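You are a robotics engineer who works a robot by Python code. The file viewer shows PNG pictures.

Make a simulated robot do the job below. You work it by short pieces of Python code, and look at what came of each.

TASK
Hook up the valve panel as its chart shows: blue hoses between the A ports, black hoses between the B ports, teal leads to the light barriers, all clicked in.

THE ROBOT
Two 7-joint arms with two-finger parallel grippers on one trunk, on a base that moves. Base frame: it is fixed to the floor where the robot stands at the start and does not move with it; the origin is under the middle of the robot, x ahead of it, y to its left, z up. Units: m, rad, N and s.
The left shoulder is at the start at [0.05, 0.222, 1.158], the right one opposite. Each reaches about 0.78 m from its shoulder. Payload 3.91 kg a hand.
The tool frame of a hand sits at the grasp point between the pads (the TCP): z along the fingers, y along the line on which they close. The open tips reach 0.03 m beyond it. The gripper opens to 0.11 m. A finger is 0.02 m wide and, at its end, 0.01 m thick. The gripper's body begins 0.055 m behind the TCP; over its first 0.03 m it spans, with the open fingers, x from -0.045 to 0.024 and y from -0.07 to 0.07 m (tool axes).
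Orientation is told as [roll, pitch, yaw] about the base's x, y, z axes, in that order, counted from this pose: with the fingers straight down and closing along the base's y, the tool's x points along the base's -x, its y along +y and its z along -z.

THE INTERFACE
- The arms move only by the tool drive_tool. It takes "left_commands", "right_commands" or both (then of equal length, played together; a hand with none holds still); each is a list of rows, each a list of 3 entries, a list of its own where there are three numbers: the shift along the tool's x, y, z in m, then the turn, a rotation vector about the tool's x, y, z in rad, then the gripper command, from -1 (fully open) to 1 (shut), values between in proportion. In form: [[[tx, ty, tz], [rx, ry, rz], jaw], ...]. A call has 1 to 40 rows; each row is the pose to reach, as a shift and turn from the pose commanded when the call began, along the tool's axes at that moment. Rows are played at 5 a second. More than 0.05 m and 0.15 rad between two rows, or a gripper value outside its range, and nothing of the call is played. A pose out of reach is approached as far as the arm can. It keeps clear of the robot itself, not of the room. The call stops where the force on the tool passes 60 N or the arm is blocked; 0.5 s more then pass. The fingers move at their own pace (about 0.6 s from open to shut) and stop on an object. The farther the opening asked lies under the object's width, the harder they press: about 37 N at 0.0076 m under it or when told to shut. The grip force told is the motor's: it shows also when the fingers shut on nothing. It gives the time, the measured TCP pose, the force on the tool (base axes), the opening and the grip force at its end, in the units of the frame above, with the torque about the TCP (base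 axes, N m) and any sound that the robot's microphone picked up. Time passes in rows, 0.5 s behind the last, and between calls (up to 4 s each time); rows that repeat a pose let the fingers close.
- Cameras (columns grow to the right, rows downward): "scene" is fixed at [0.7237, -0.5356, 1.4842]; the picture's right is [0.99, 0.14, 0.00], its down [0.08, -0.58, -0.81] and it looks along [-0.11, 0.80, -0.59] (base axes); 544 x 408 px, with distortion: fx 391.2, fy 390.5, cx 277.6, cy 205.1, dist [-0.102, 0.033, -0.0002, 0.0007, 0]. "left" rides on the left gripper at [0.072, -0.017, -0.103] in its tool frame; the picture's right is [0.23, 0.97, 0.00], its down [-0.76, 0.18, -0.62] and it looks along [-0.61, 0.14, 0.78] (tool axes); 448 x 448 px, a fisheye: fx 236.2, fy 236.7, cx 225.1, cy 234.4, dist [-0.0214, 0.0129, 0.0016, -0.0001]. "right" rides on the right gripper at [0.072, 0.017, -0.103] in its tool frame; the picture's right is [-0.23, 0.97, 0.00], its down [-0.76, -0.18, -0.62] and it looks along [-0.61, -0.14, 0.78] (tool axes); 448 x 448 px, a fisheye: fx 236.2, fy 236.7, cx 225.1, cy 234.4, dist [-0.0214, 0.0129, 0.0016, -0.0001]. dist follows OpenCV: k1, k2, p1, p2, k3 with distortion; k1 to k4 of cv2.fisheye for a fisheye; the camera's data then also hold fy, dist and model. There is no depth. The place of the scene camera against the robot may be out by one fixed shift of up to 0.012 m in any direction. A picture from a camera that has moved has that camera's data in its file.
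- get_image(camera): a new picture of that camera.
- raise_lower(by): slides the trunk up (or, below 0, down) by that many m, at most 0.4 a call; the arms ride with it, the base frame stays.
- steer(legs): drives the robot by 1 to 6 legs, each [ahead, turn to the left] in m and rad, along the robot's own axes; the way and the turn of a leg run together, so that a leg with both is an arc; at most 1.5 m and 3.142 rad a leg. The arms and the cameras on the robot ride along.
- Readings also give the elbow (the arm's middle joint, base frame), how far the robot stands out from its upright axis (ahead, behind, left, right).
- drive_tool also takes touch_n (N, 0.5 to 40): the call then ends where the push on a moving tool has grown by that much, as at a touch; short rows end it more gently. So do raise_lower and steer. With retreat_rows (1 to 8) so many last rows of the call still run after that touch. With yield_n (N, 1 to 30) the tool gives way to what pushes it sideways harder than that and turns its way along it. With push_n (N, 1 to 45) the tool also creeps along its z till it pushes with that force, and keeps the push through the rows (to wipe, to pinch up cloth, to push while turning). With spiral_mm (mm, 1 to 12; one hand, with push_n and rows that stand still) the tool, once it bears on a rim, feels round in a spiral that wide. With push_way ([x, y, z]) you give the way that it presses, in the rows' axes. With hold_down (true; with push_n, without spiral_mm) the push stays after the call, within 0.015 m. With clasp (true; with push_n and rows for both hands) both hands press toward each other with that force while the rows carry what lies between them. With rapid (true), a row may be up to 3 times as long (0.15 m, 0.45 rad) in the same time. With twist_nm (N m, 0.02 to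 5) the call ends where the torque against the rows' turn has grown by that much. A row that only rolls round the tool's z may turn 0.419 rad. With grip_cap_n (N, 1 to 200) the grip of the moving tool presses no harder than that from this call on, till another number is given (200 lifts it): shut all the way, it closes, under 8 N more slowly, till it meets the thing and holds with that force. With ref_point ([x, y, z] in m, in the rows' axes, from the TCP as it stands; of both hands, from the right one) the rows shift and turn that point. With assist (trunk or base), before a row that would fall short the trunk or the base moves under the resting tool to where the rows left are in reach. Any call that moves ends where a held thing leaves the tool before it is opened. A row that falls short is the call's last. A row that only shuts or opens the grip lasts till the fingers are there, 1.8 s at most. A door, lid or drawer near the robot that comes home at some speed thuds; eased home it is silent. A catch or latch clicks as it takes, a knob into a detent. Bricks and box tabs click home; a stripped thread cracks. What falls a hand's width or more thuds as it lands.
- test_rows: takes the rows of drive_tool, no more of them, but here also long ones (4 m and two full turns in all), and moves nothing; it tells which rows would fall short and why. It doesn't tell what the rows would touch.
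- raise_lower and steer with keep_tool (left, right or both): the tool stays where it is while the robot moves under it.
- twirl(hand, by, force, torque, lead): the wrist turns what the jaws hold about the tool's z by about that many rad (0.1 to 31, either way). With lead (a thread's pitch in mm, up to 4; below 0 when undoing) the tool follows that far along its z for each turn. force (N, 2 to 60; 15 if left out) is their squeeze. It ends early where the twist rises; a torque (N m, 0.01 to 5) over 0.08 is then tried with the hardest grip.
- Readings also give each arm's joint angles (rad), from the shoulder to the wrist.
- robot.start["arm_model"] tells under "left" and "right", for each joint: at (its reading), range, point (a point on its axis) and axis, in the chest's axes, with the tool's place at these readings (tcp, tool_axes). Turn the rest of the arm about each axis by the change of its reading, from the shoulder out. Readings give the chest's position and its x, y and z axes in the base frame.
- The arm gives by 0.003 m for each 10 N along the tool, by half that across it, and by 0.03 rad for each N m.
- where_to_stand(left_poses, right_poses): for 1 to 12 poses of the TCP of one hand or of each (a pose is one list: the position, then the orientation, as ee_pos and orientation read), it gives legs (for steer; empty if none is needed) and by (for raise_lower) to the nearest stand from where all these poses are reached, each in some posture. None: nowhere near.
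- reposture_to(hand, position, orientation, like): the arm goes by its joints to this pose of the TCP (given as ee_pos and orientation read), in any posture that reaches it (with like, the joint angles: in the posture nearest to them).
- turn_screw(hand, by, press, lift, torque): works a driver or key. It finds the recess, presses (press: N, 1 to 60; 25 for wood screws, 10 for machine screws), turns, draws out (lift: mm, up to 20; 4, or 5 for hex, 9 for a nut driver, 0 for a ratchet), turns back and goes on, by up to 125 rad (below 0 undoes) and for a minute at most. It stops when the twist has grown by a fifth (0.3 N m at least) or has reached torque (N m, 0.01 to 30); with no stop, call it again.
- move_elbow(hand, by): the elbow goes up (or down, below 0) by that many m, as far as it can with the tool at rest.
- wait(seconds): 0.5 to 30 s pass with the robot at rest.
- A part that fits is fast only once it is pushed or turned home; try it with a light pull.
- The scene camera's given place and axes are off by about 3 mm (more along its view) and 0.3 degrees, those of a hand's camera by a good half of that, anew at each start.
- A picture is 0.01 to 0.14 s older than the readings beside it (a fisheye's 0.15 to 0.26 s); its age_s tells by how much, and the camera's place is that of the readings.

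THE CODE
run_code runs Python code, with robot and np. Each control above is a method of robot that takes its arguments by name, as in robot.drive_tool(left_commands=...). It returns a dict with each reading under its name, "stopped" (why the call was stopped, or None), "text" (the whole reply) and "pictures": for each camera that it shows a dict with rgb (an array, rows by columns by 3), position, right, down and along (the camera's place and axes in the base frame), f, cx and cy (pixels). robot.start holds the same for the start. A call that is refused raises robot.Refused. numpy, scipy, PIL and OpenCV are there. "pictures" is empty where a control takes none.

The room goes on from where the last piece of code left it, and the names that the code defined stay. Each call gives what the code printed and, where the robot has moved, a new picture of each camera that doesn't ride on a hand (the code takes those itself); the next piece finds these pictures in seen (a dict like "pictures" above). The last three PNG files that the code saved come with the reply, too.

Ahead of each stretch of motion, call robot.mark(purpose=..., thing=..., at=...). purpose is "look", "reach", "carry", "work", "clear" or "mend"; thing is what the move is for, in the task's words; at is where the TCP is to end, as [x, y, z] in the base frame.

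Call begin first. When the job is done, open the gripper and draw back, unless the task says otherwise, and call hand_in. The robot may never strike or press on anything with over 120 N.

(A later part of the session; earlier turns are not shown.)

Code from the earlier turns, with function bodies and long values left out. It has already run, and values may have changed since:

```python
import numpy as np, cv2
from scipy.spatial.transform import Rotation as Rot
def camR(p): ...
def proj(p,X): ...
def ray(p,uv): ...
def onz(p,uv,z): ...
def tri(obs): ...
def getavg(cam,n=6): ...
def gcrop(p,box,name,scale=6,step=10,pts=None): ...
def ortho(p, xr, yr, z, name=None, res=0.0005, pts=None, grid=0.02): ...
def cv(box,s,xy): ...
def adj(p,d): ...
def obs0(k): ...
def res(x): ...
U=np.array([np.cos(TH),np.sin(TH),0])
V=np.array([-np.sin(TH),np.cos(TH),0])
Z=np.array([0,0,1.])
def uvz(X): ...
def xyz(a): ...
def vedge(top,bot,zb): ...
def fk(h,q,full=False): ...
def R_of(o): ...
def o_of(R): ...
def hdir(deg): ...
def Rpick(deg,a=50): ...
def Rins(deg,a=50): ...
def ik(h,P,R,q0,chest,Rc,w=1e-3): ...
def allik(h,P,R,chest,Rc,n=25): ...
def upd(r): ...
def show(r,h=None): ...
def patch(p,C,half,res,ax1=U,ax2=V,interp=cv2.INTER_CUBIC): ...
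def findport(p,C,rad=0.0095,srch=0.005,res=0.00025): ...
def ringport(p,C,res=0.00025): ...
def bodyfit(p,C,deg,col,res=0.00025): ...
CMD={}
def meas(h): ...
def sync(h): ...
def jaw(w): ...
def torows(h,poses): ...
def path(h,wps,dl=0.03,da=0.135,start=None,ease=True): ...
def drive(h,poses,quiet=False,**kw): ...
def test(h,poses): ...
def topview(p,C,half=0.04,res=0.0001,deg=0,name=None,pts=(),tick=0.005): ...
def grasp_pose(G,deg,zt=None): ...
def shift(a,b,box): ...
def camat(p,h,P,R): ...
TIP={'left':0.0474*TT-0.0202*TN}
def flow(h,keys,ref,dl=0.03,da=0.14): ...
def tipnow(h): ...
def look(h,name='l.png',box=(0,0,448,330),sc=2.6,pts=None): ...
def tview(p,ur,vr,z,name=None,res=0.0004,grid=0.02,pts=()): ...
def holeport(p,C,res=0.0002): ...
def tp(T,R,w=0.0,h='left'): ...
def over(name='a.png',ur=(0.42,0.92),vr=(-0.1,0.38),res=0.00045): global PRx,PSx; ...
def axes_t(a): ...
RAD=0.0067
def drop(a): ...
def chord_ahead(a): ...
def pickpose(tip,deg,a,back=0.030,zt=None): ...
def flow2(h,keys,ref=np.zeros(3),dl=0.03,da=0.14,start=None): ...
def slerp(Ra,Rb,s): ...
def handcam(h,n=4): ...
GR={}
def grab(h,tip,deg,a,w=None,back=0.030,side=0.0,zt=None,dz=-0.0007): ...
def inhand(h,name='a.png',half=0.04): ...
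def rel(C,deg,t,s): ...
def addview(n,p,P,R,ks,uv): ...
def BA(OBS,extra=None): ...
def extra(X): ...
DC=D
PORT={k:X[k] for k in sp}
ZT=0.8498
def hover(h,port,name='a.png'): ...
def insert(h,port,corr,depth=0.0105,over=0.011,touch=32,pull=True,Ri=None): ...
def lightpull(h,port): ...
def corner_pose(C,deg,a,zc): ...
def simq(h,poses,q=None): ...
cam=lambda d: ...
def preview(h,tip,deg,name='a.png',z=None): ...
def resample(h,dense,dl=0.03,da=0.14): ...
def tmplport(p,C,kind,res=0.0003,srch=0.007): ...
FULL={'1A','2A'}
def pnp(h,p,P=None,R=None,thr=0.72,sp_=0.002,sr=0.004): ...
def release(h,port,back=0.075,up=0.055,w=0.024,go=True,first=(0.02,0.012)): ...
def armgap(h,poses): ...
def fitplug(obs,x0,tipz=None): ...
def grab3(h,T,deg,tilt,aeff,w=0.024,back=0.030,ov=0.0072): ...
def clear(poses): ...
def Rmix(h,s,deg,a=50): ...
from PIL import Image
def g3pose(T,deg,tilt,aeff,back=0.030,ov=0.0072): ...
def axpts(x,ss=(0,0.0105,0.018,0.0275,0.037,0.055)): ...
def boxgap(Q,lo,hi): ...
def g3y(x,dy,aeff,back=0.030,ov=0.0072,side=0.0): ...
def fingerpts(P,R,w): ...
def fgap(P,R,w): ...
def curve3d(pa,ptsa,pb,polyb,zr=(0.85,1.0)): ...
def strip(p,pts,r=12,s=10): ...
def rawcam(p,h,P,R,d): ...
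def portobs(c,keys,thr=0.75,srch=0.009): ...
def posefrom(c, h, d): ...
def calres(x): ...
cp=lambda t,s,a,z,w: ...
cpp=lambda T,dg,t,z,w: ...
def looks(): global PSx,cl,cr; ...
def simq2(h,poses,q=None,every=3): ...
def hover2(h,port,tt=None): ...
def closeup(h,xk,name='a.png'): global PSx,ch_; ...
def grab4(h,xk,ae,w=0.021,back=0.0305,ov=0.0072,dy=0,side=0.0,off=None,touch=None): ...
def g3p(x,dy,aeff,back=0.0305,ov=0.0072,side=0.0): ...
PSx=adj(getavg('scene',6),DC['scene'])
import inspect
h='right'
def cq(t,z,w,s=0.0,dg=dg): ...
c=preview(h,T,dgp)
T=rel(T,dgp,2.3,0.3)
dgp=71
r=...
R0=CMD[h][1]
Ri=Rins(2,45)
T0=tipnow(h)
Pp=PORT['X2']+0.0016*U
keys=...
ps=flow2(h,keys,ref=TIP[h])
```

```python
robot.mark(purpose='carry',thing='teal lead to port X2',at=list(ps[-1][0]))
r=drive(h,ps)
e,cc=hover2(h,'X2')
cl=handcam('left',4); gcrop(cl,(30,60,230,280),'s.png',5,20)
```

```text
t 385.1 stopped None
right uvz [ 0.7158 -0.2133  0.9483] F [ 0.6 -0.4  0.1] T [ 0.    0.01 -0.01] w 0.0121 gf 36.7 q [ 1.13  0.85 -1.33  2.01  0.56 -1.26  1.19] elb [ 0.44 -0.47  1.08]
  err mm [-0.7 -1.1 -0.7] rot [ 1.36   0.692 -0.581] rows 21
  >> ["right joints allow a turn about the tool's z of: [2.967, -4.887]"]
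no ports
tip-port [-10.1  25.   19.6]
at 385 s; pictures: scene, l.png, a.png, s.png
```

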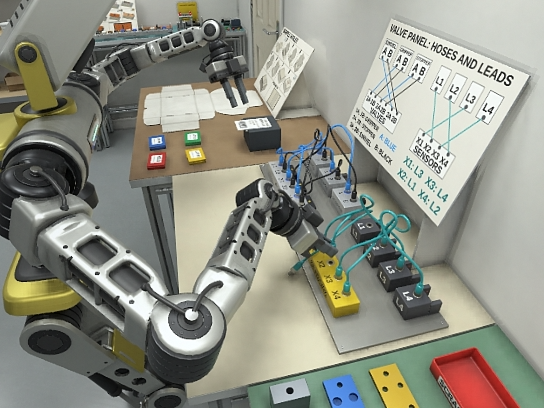

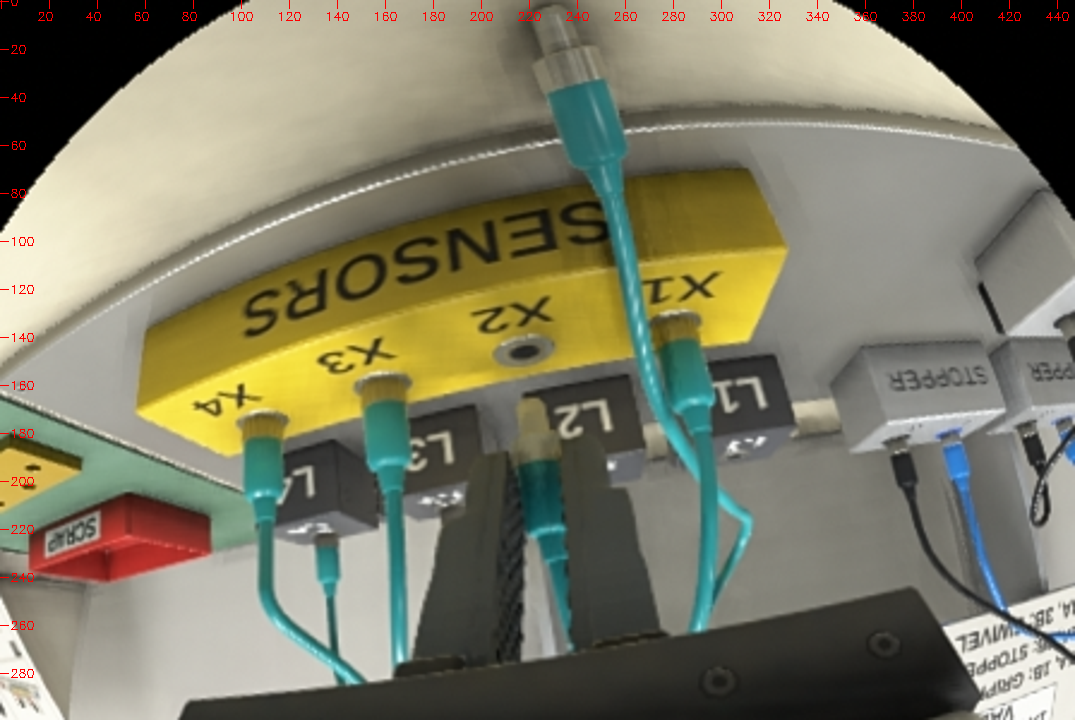

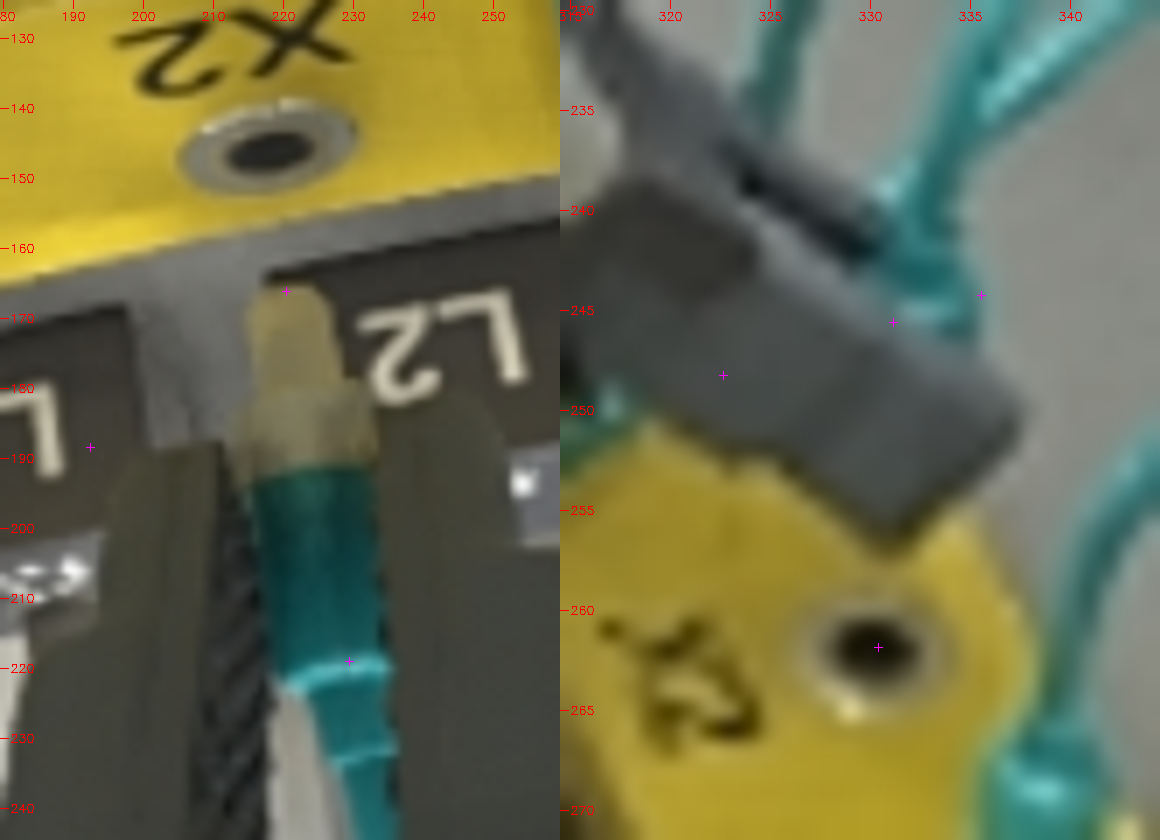

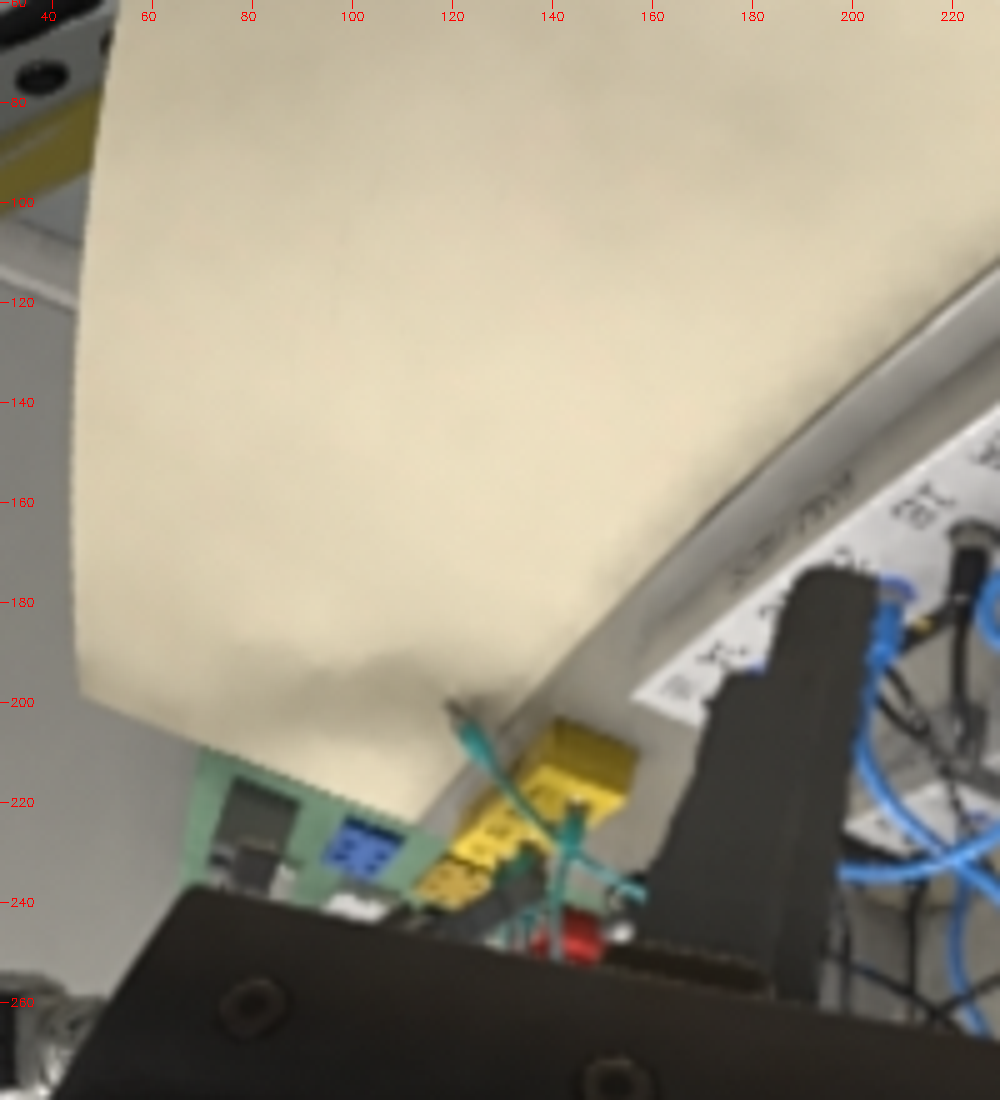

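```python
print(r['text'])
print(Rot.from_matrix(CMD[h][1]).as_rotvec(), Rot.from_matrix(meas(h)[1]).as_rotvec())
```

```text
clock: 385.1
left_ee_pos: [0.4689, 0.545, 1.0748]
left_orientation: [0.004, -0.524, -0.695]
left_contact_force: [0.2, -0.5, 0.3]
left_wrist_torque: [0.0, -0.02, -0.02]
left_width: 0.0294
left_finger_force: 0.0
left_joint angles: [1.3, 1.358, -1.011, 1.674, 1.906, -1.487, -0.749]
left_elbow: [0.1218, 0.5605, 1.1551]
right_ee_pos: [0.7436, 0.0704, 0.9483]
right_orientation: [0.001, -0.776, 0.417]
right_contact_force: [0.7, -0.1, 0.1]
right_wrist_torque: [0.0, 0.01, -0.01]
right_width: 0.0121
right_finger_force: 36.7
right_joint angles: [1.131, 0.852, -1.33, 2.011, 0.562, -1.264, 1.192]
right_elbow: [0.5861, -0.2717, 1.0778]
right joints allow a turn about the tool's z of: [2.967, -4.887]
trunk travel left (down, up): [-0.406, 0.076]
robot x, y, heading: [0.1946, 0.0397, 0.392]
stands out: [0.548, 0.293, 0.569, 0.498]
chest position: [0.1961, 0.039, 1.1649]
chest axes: [[0.9253, 0.3793, 0.0], [-0.3793, 0.9253, 0.0], [0.0, 0.0, 1.0]]
[-0.4918  2.3138  0.2037] [-0.9186 -2.4381 -1.3593]
at 385 s; pictures: none, as the robot has not moved
```

```python
import types
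names=set()
for k,v in list(globals().items()):
    if isinstance(v,types.FunctionType) and v.__globals__ is globals():
        def rec(co):
            s=set(co.co_names)
            for x in co.co_consts:
                if isinstance(x,types.CodeType): s|=rec(x)
            return s
        for n in rec(v.__code__)&{'R0','T0','T1','E','S','Ri','Pp','keys','ch','Rc','q','T','c','off','d','w','Pn','Ph','Rh','cl','e','cc'}: print(k,n,end=' | ')
R0=np.diag([-1.,1.,-1.])
print(); print(Rot.from_matrix(CMD[h][1].T@meas(h)[1]).as_rotvec())
e,cc=hover2(h,'X2')
```

```text
proj T | ray T | adj T | uvz T | fk T | R_of R0 | o_of R0 | Rpick T | Rins T | ik T | BA T | torows T | path T | drive T | camat T | flow T | pnp T | flow2 T | handcam T | simq T | armgap T | clear T | g3y T | posefrom T | looks cl | simq2 T | g3p T | cq T | cq off | 
[0.0003 0.0094 0.0013]
pnp [('X2', 0.94)] vs cmd mm [-0.7 -1.2 -0.8] mrad [-0.2  0.1 -0.1] res [0.01] sd [1.8 0.3 1. ]
tip-port [ 0.7 -1.3 15.1]
at 385 s; pictures: l.png, a.png
```

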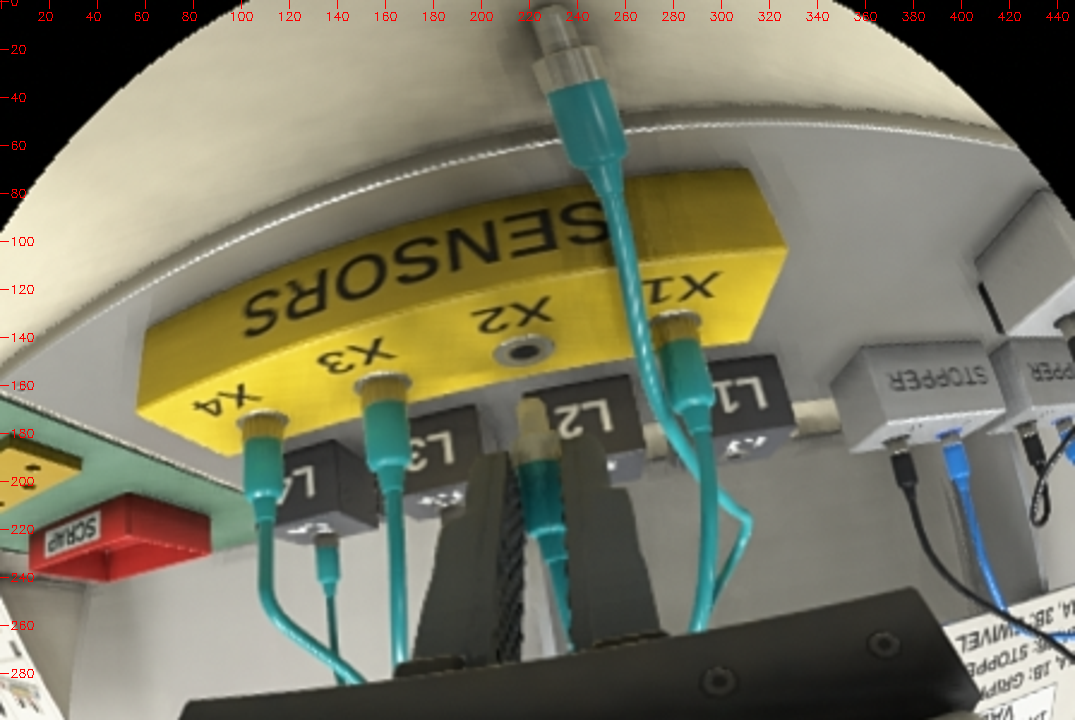

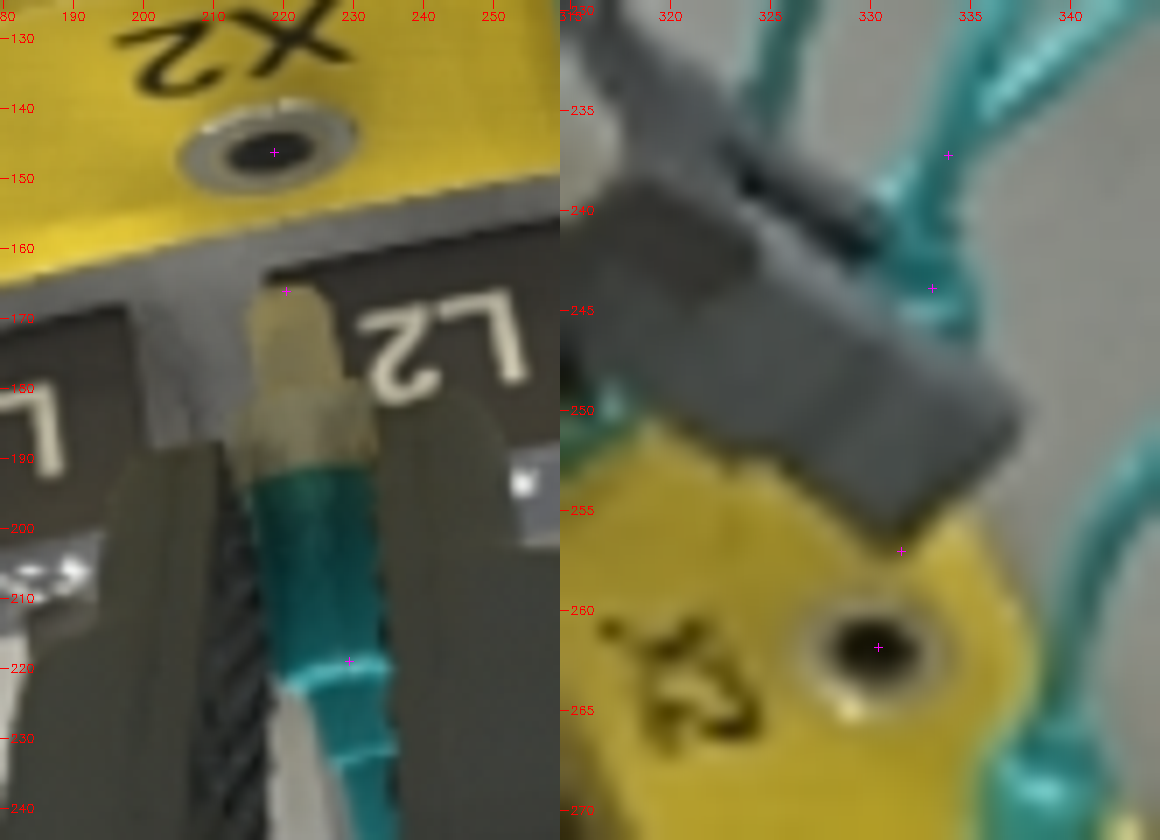

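```python
ok=insert(h,'X2',0.0012*U+0.0009*V,touch=24,over=0.009)
print(ok)
if ok: FULL.add('X2')
cc=handcam(h,4); gcrop(cc,(0,0,448,300),'l.png',2.4,20)
S=adj(getavg('scene',6),DC['scene']); gcrop(S,(270,180,440,320),'s.png',7,10)
```

```text
t 387.9 stopped None
right uvz [ 0.7158 -0.2125  0.9215] F [-1.9  1.4 10.3] T [-0.02 -0.16 -0.03] w 0.0121 gf 37.0 q [ 1.1   0.85 -1.38  1.98  0.48 -1.2   1.23] elb [ 0.44 -0.47  1.07]
  err mm [-0.3 -1.2  8. ] rot [-0.    -0.01   0.004] rows 12
  >> ["right joints allow a turn about the tool's z of: [2.967, -5.061]", 'heard: snap']
PRESS tip-port [  1.3  -0.3 -11.3] snap True
t 388.8 stopped None
right uvz [ 0.7172 -0.2117  0.9222] F [ 3.2  2.7 -7.2] T [0.1  0.01 0.08] w 0.0121 gf 37.8 q [ 1.11  0.85 -1.37  1.98  0.52 -1.21  1.22] elb [ 0.44 -0.47  1.07]
  err mm [ 1.2  0.2 -4.3] rot [-0.     0.013  0.002] rows 4
  >> ["right joints allow a turn about the tool's z of: [2.967, -4.887]"]
PULL F -7.2 rise mm 0.7 tip-port [  1.7   0.5 -11.1]
True
at 389 s; pictures: scene, l.png, s.png
```

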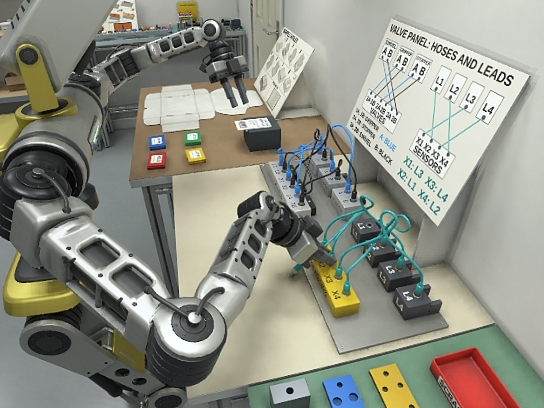

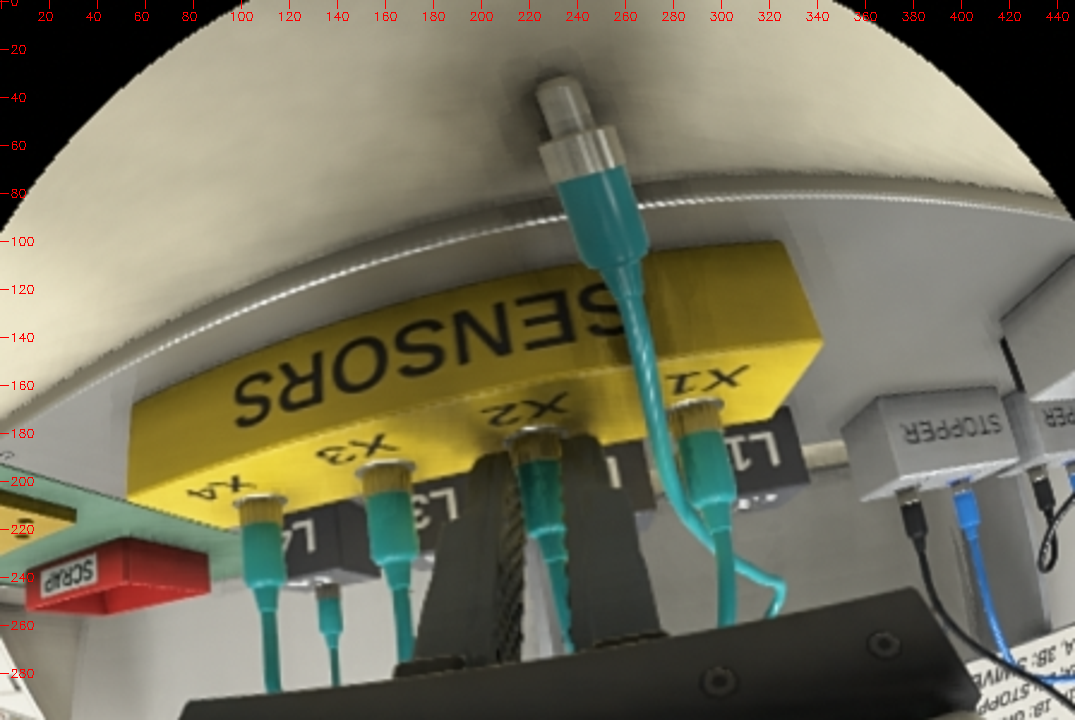

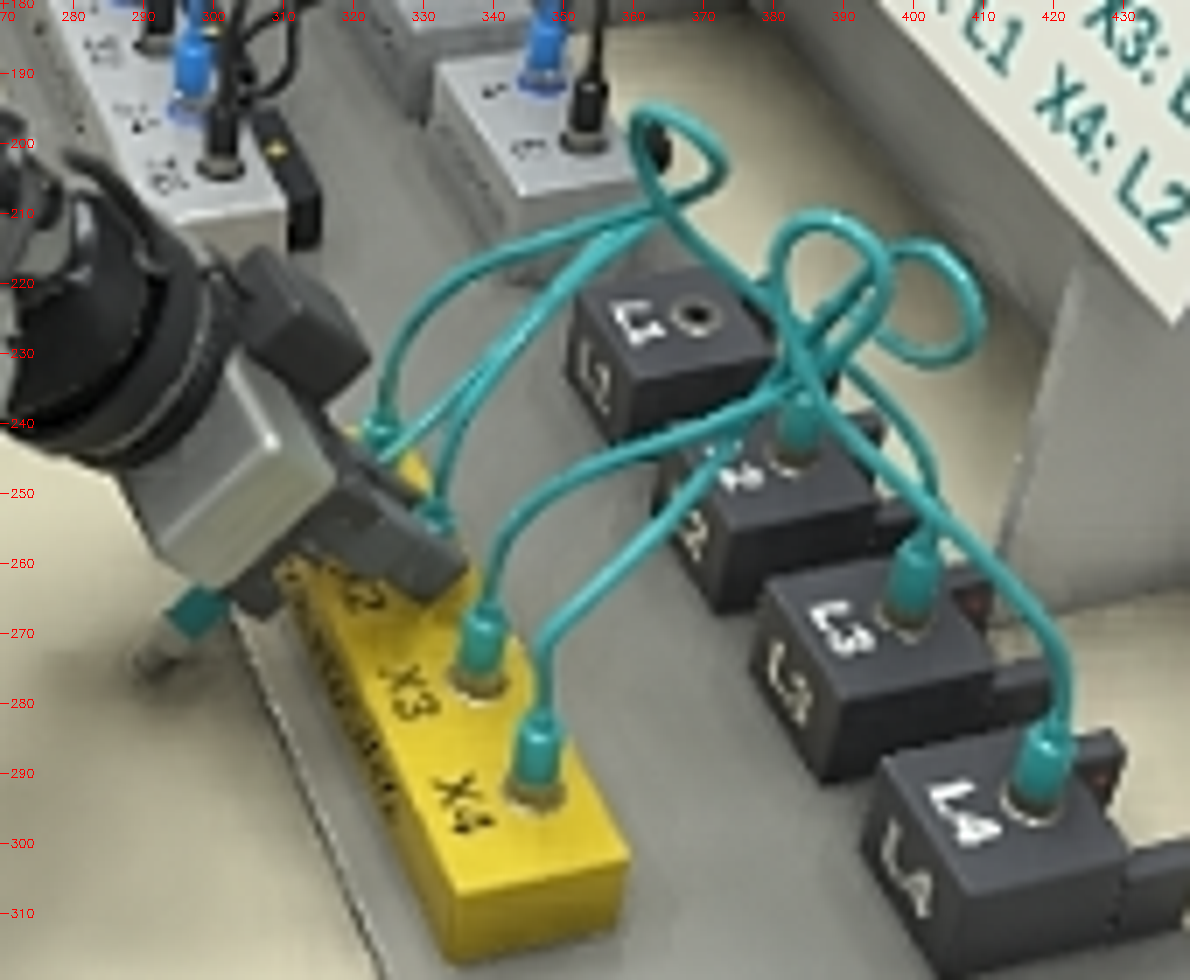

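```python
cc=handcam(h,6); S=adj(getavg('scene',8),DC['scene']); cl=handcam('left',8)
i1=gcrop(cc,(205,20,295,130),None,8,10)
i2=gcrop(S,(280,245,316,289),None,20,5)
Image.fromarray(np.hstack([i1,i2])).save('a.png')
gcrop(cl,(105,185,175,255),'l.png',12,10)
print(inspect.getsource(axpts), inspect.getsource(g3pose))
```

```text
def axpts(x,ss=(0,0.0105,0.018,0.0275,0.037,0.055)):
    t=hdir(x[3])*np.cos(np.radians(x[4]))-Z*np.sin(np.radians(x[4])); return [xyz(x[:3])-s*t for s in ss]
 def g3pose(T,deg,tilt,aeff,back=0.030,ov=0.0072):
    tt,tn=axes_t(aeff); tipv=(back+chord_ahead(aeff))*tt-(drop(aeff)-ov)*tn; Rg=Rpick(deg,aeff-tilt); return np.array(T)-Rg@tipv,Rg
at 389 s; pictures: a.png, l.png
```

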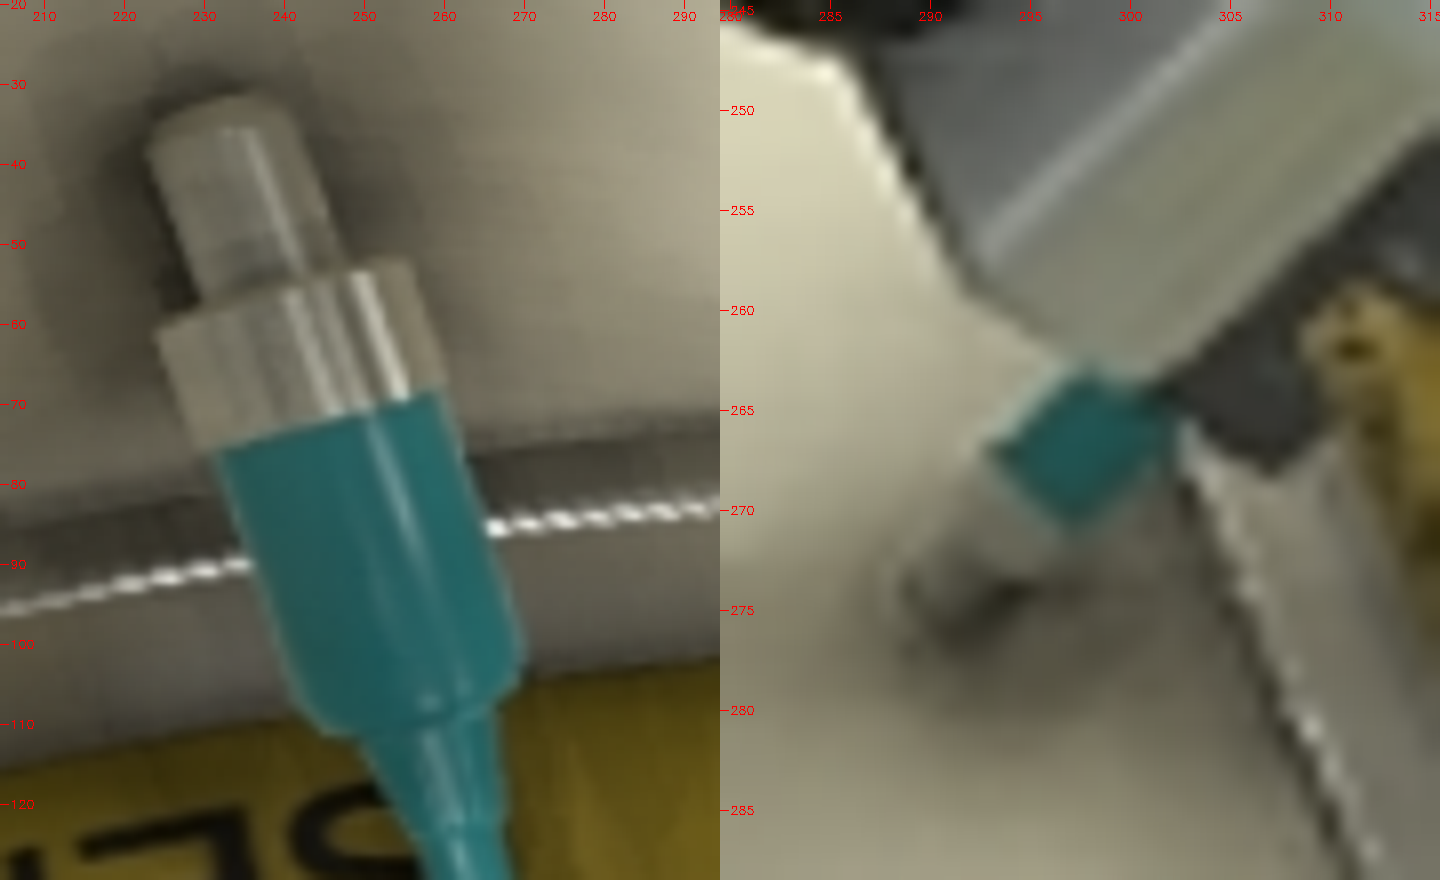

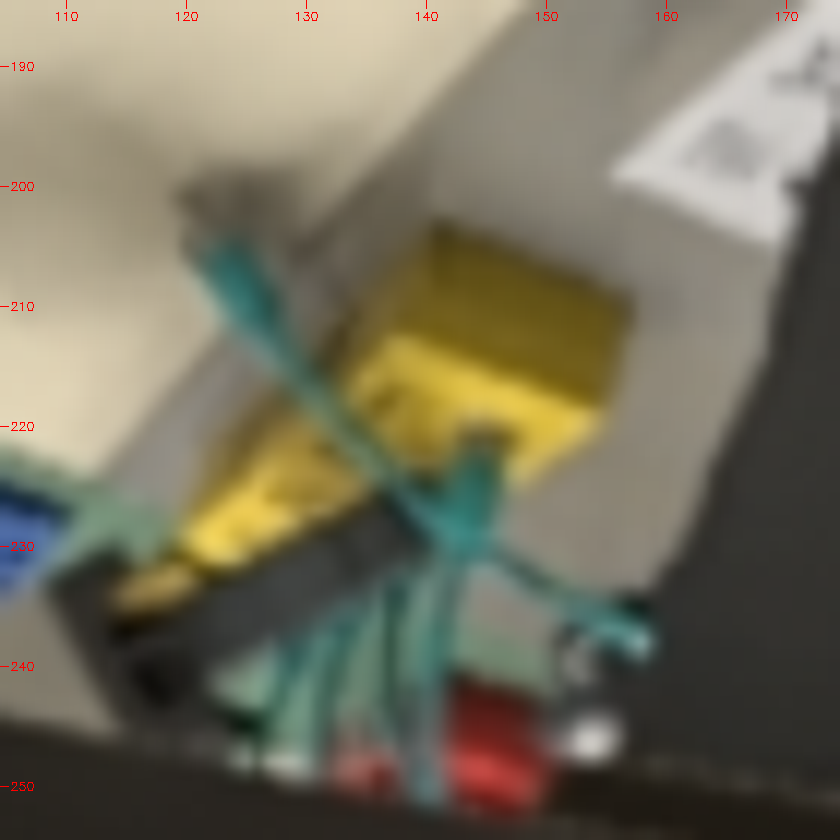

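```python
obs=[(cc,0.0,(231,33.5),1.5),(cc,0.0105,(240,56),1.0),(cc,0.018,(245.3,72.3),1.0),(cc,0.037,(257,109),1.5),(S,0.018,(295.2,269.2),0.4),(S,0.0,(289.8,275.5),0.8),(cl,0.018,(122.5,205.3),0.7),(cl,0.037,(126.5,211.5),0.9)]
xk=fitplug(obs,[0.648,-0.19,0.855,185,35],tipz=ZT+0.0045)
for dy in (0,-15,15):
  for ae in (45,50,55):
    Pg,Rg,tv=g3p(xk,dy,ae); print(dy,ae,uvz(Pg).round(4),fgap(Pg,Rg,0.021),'body',uvz(Pg+Rg@[-0.045,0,-0.055]).round(3))
```

```text
[  0.6549  -0.1905   0.8526 190.1023  44.501 ] [ 0.3  0.6 -0.8 -0.9 -0.7 -2.1  0.1 -0.5  2.1 -2.8  1.  -2.   1.   2.1 -0.1  1.1  0.4]
0 45 [ 0.6717 -0.1875  0.8989] {'valve': 135.4, 'plate': 13.1, 'table': 19.1, 'sens': 17.7} body [ 0.716 -0.18   0.954]
0 50 [ 0.6735 -0.1872  0.8988] {'valve': 134.1, 'plate': 12.4, 'table': 18.2, 'sens': 16.5} body [ 0.723 -0.178  0.949]
0 55 [ 0.6753 -0.1869  0.8985] {'valve': 132.7, 'plate': 11.7, 'table': 17.3, 'sens': 15.3} body [ 0.729 -0.177  0.944]
-15 45 [ 0.6712 -0.1863  0.8989] {'valve': 135.0, 'plate': 13.4, 'table': 19.0, 'sens': 20.4} body [ 0.716 -0.19   0.954]
-15 50 [ 0.673  -0.1864  0.8988] {'valve': 134.7, 'plate': 12.8, 'table': 18.3, 'sens': 19.3} body [ 0.722 -0.191  0.95 ]
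-15 55 [ 0.6749 -0.1866  0.8984] {'valve': 134.4, 'plate': 12.3, 'table': 17.4, 'sens': 18.1} body [ 0.728 -0.191  0.945]
15 45 [ 0.6717 -0.1889  0.8989] {'valve': 138.9, 'plate': 13.1, 'table': 19.0, 'sens': 11.5} body [ 0.712 -0.17   0.954]
15 50 [ 0.6733 -0.1881  0.8988] {'valve': 136.8, 'plate': 12.3, 'table': 18.3, 'sens': 10.4} body [ 0.718 -0.167  0.95 ]
15 55 [ 0.675  -0.1873  0.8984] {'valve': 134.3, 'plate': 11.4, 'table': 17.4, 'sens': 9.2} body [ 0.723 -0.165  0.945]
at 389 s; pictures: none, as the robot has not moved
```

```python
Pn=GR[h]['Pn']; Ri=CMD[h][1]; d=hdir(2); w=0.021
Pg,Rg,tv=g3p(xk,0,45)
keys=[(Pn-0.018*d+0.017*Z,slerp(Ri,Rg,0.05),w),(xyz([0.678,-0.2,0.95]),slerp(Ri,Rg,0.6),w),(Pg+0.036*Z,Rg,w)]
ps=[(Pn,Ri,w)]*2+flow2(h,keys,start=(Pn,Ri,w),dl=0.02)
simq(h,ps); test(h,ps)
for P,R,_ in ps: print(uvz(P+R@[0,0,0.03]).round(3),uvz(P+R@[-0.045,0,-0.055]).round(3))
robot.mark(purpose='clear',thing='teal plug in X2',at=list(ps[3][0]))
r=drive(h,ps[:4],quiet=True); print(r['stopped'],r['right_contact_force'])
if not r['stopped']:
    robot.mark(purpose='reach',thing='free plug of the teal lead',at=list(Pg))
    r=drive(h,ps[4:])
closeup(h,xk)
gcrop(PSx,(260,180,430,320),'s.png',7,10)
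```

```text
0 [ 1.1   0.84 -1.38  1.99  0.49 -1.22  1.23] 0.0 [ 0.44 -0.47  1.07]
4 [ 1.21  0.83 -1.33  2.01  0.86 -1.39  1.09] 0.0 [ 0.45 -0.47  1.09]
8 [ 1.29  0.64 -1.3   1.67  1.32 -1.66  0.82] 0.0 [ 0.49 -0.42  1.1 ]
10 [ 1.29  0.61 -1.31  1.62  1.35 -1.69  0.79] 0.0 [ 0.5  -0.41  1.1 ]
11 every row is in reach
[ 0.737 -0.211  0.901] [ 0.709 -0.212  0.993]
[ 0.737 -0.211  0.901] [ 0.709 -0.212  0.993]
[ 0.724 -0.212  0.913] [ 0.698 -0.213  1.005]
[ 0.712 -0.21   0.919] [ 0.694 -0.21   1.013]
[ 0.702 -0.206  0.921] [ 0.697 -0.205  1.017]
[ 0.694 -0.202  0.922] [ 0.7   -0.2    1.018]
[ 0.686 -0.199  0.921] [ 0.704 -0.195  1.016]
[ 0.679 -0.195  0.917] [ 0.709 -0.19   1.008]
[ 0.674 -0.19   0.909] [ 0.714 -0.183  0.996]
[ 0.672 -0.188  0.905] [ 0.716 -0.18   0.99 ]
[ 0.671 -0.188  0.905] [ 0.716 -0.18   0.99 ]
None [-0.4, 0.2, -0.5]
t 392.0 stopped None
right uvz [ 0.6712 -0.1891  0.9365] F [-0.1  0.3 -0.4] T [-0.   -0.03 -0.02] w 0.0212 gf 0.1 q [ 1.29  0.61 -1.31  1.61  1.36 -1.68  0.79] elb [ 0.5  -0.41  1.1 ]
  err mm [-0.5 -1.6  1.6] rot [ 0.002  0.004 -0.001] rows 7
  >> ["right joints allow a turn about the tool's z of: [2.269, -3.665]"]
at 392 s; pictures: scene, l.png, a.png, s.png
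```

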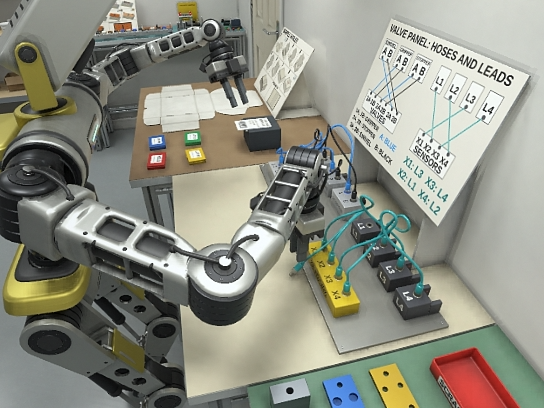

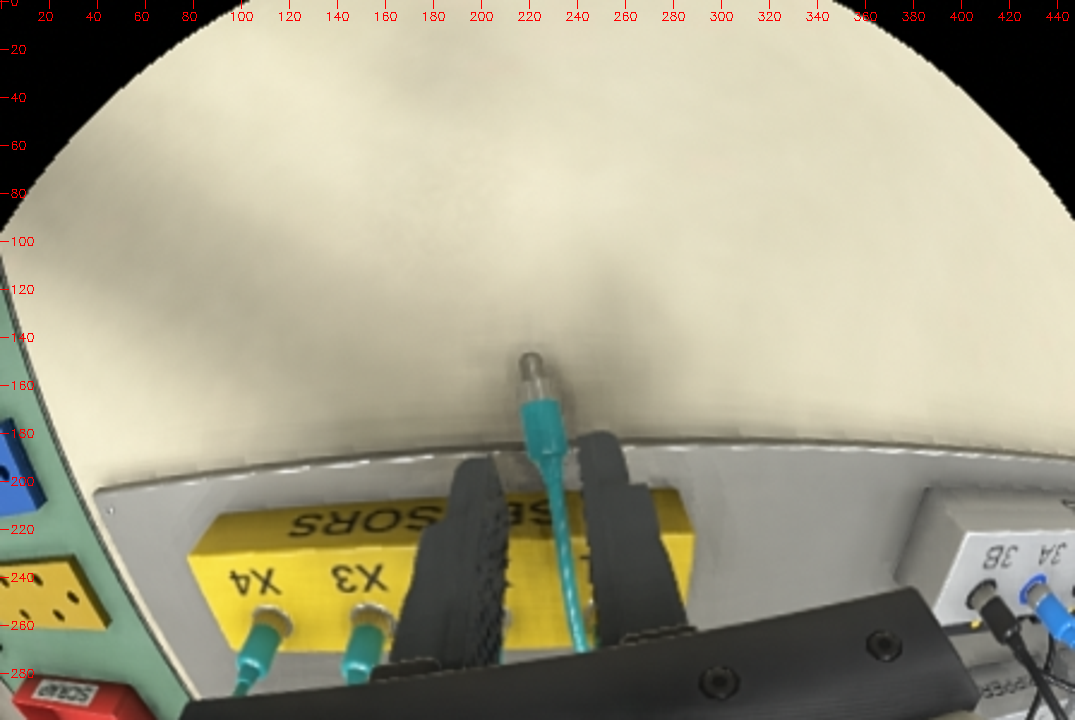

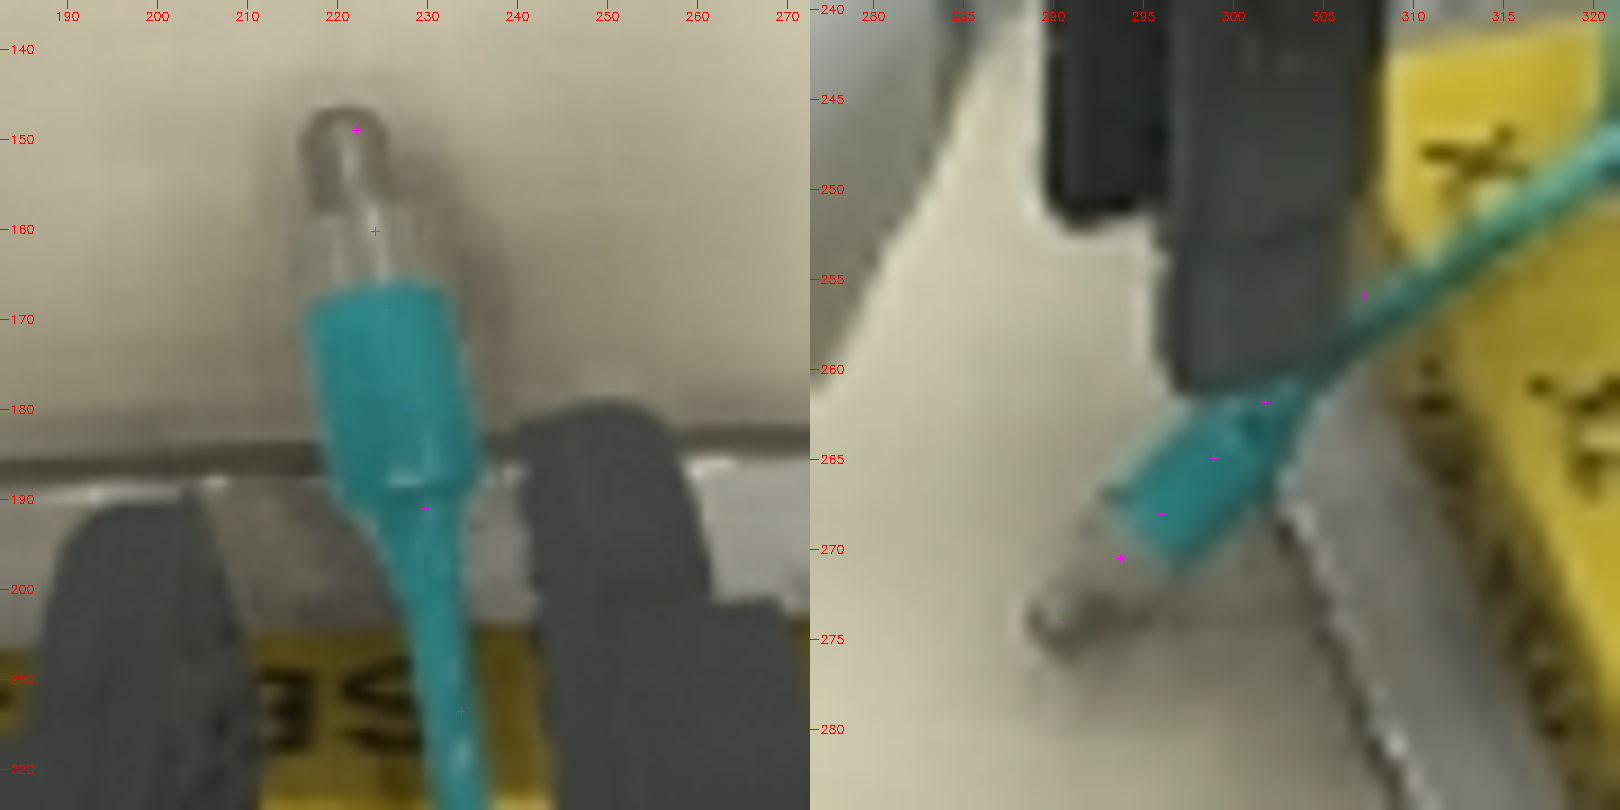

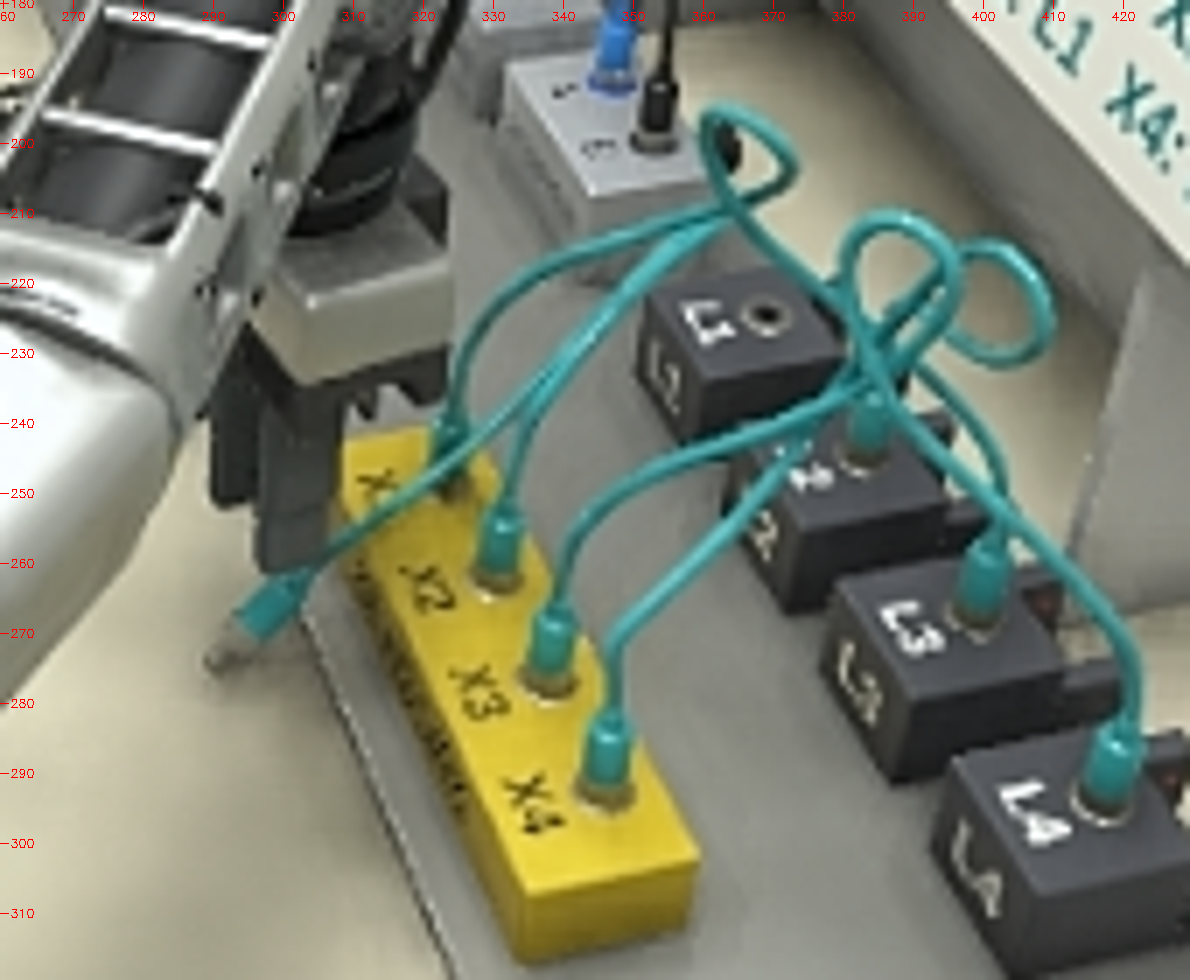

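```python
obs=[(cc,0.0,(231,33.5),2),(cc,0.0105,(240,56),1.5),(cc,0.018,(245.3,72.3),1.5),(cc,0.037,(257,109),2),
(ch_,0.0,(220.5,146.7),0.8),(ch_,0.0105,(222.5,158.3),0.8),(ch_,0.018,(224,167.2),0.6),(ch_,0.037,(228,189.5),0.8),
(PSx,0.018,(295,269),0.4),(PSx,0.0,(289.7,275),0.7),(PSx,0.037,(301.3,263),0.5),(PSx,0.047,(304.2,260.3),0.6)]
xk=fitplug(obs,xk,tipz=ZT+0.0045)
xk2=fitplug(obs[4:],xk,tipz=ZT+0.0045)
P_=axpts(xk2); xl,yl=proj(ch_,P_[3])[0].round().astype(int); xs,ys=proj(PSx,P_[3])[0].round().astype(int)
Image.fromarray(np.hstack([gcrop(ch_,(xl-45,yl-45,xl+45,yl+45),None,9,10,pts=P_),gcrop(PSx,(xs-22,ys-25,xs+23,ys+20),None,18,5,pts=P_)])).save('a.png')
print(uvz(ch_['P']-CMD[h][0])*1000)
```

```text
[  0.6531  -0.1912   0.8534 188.4703  43.2732] [-0.6 -0.6 -1.8 -1.6 -1.9 -2.3 -1.3 -0.7  0.9  0.7  0.7  0.5  0.6 -0.1 -0.   0.4  1.2 -1.6  0.3 -1.4  0.3 -1.4  0.7 -2.   1.2]
[  0.653   -0.1917   0.8522 189.3093  42.4084] [-0.   0.1 -0.  -0.2 -0.1 -1.  -0.2 -0.5  1.3 -0.2  0.3 -0.6  0.5 -0.3  0.8 -1.1 -0.1]
[ 0.0704 -0.9696  1.3163]
at 392 s; pictures: a.png
```

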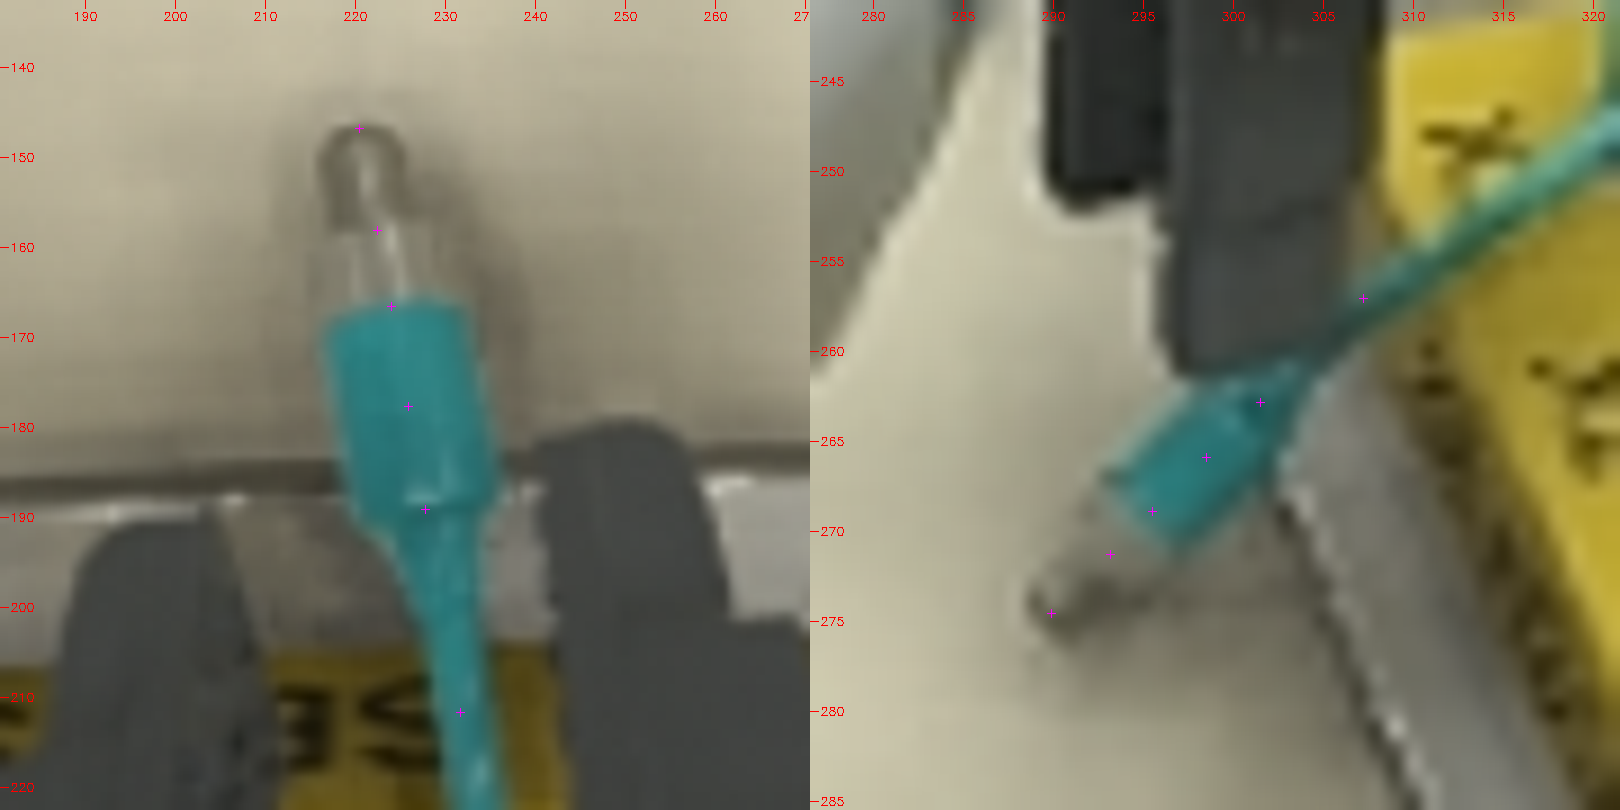

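```python
xk=xk2.copy(); xk[4]=41.5; xk[2]+=0.0005
r=grab4(h,xk,46,w=0.021)
S=adj(getavg('scene',8),DC['scene']); cq_=handcam(h,4)
Tt=cq_['P']+cq_['R']@TIP[h]; ax=cq_['R']@GR[h]['tt']
gcrop(S,(278,240,323,285),'s.png',18,5,pts=[Tt-s*ax for s in (0,0.0105,0.018,0.037,0.055)])
```

```text
[ 0.6725 -0.1885  0.8981] {'valve': 135.6, 'plate': 11.9, 'table': 17.6, 'sens': 17.7}
t 393.2 stopped None
right uvz [ 0.6709 -0.1897  0.8978] F [ 0.2 -0.1 -0.2] T [ 0.    0.   -0.03] w 0.0212 gf 0.1 q [ 1.24  0.57 -1.34  1.52  1.35 -1.66  0.75] elb [ 0.5  -0.4   1.09]
  err mm [-1.6 -2.2  1.1] rot [ 0.001  0.006 -0.001] rows 5
  >> ["right joints allow a turn about the tool's z of: [2.269, -3.665]"]
t 393.8 stopped None
right uvz [ 0.6709 -0.1899  0.8978] F [ 1.9  0.5 -0.6] T [0.01 0.02 0.02] w 0.012 gf 37.1 q [ 1.24  0.57 -1.34  1.52  1.35 -1.66  0.75] elb [ 0.5  -0.4   1.09]
  err mm [-1.5 -2.3  1.1] rot [ 0.001  0.006 -0.001] rows 1
  >> ["right joints allow a turn about the tool's z of: [2.269, -3.665]"]
at 394 s; pictures: scene, a.png, s.png
```

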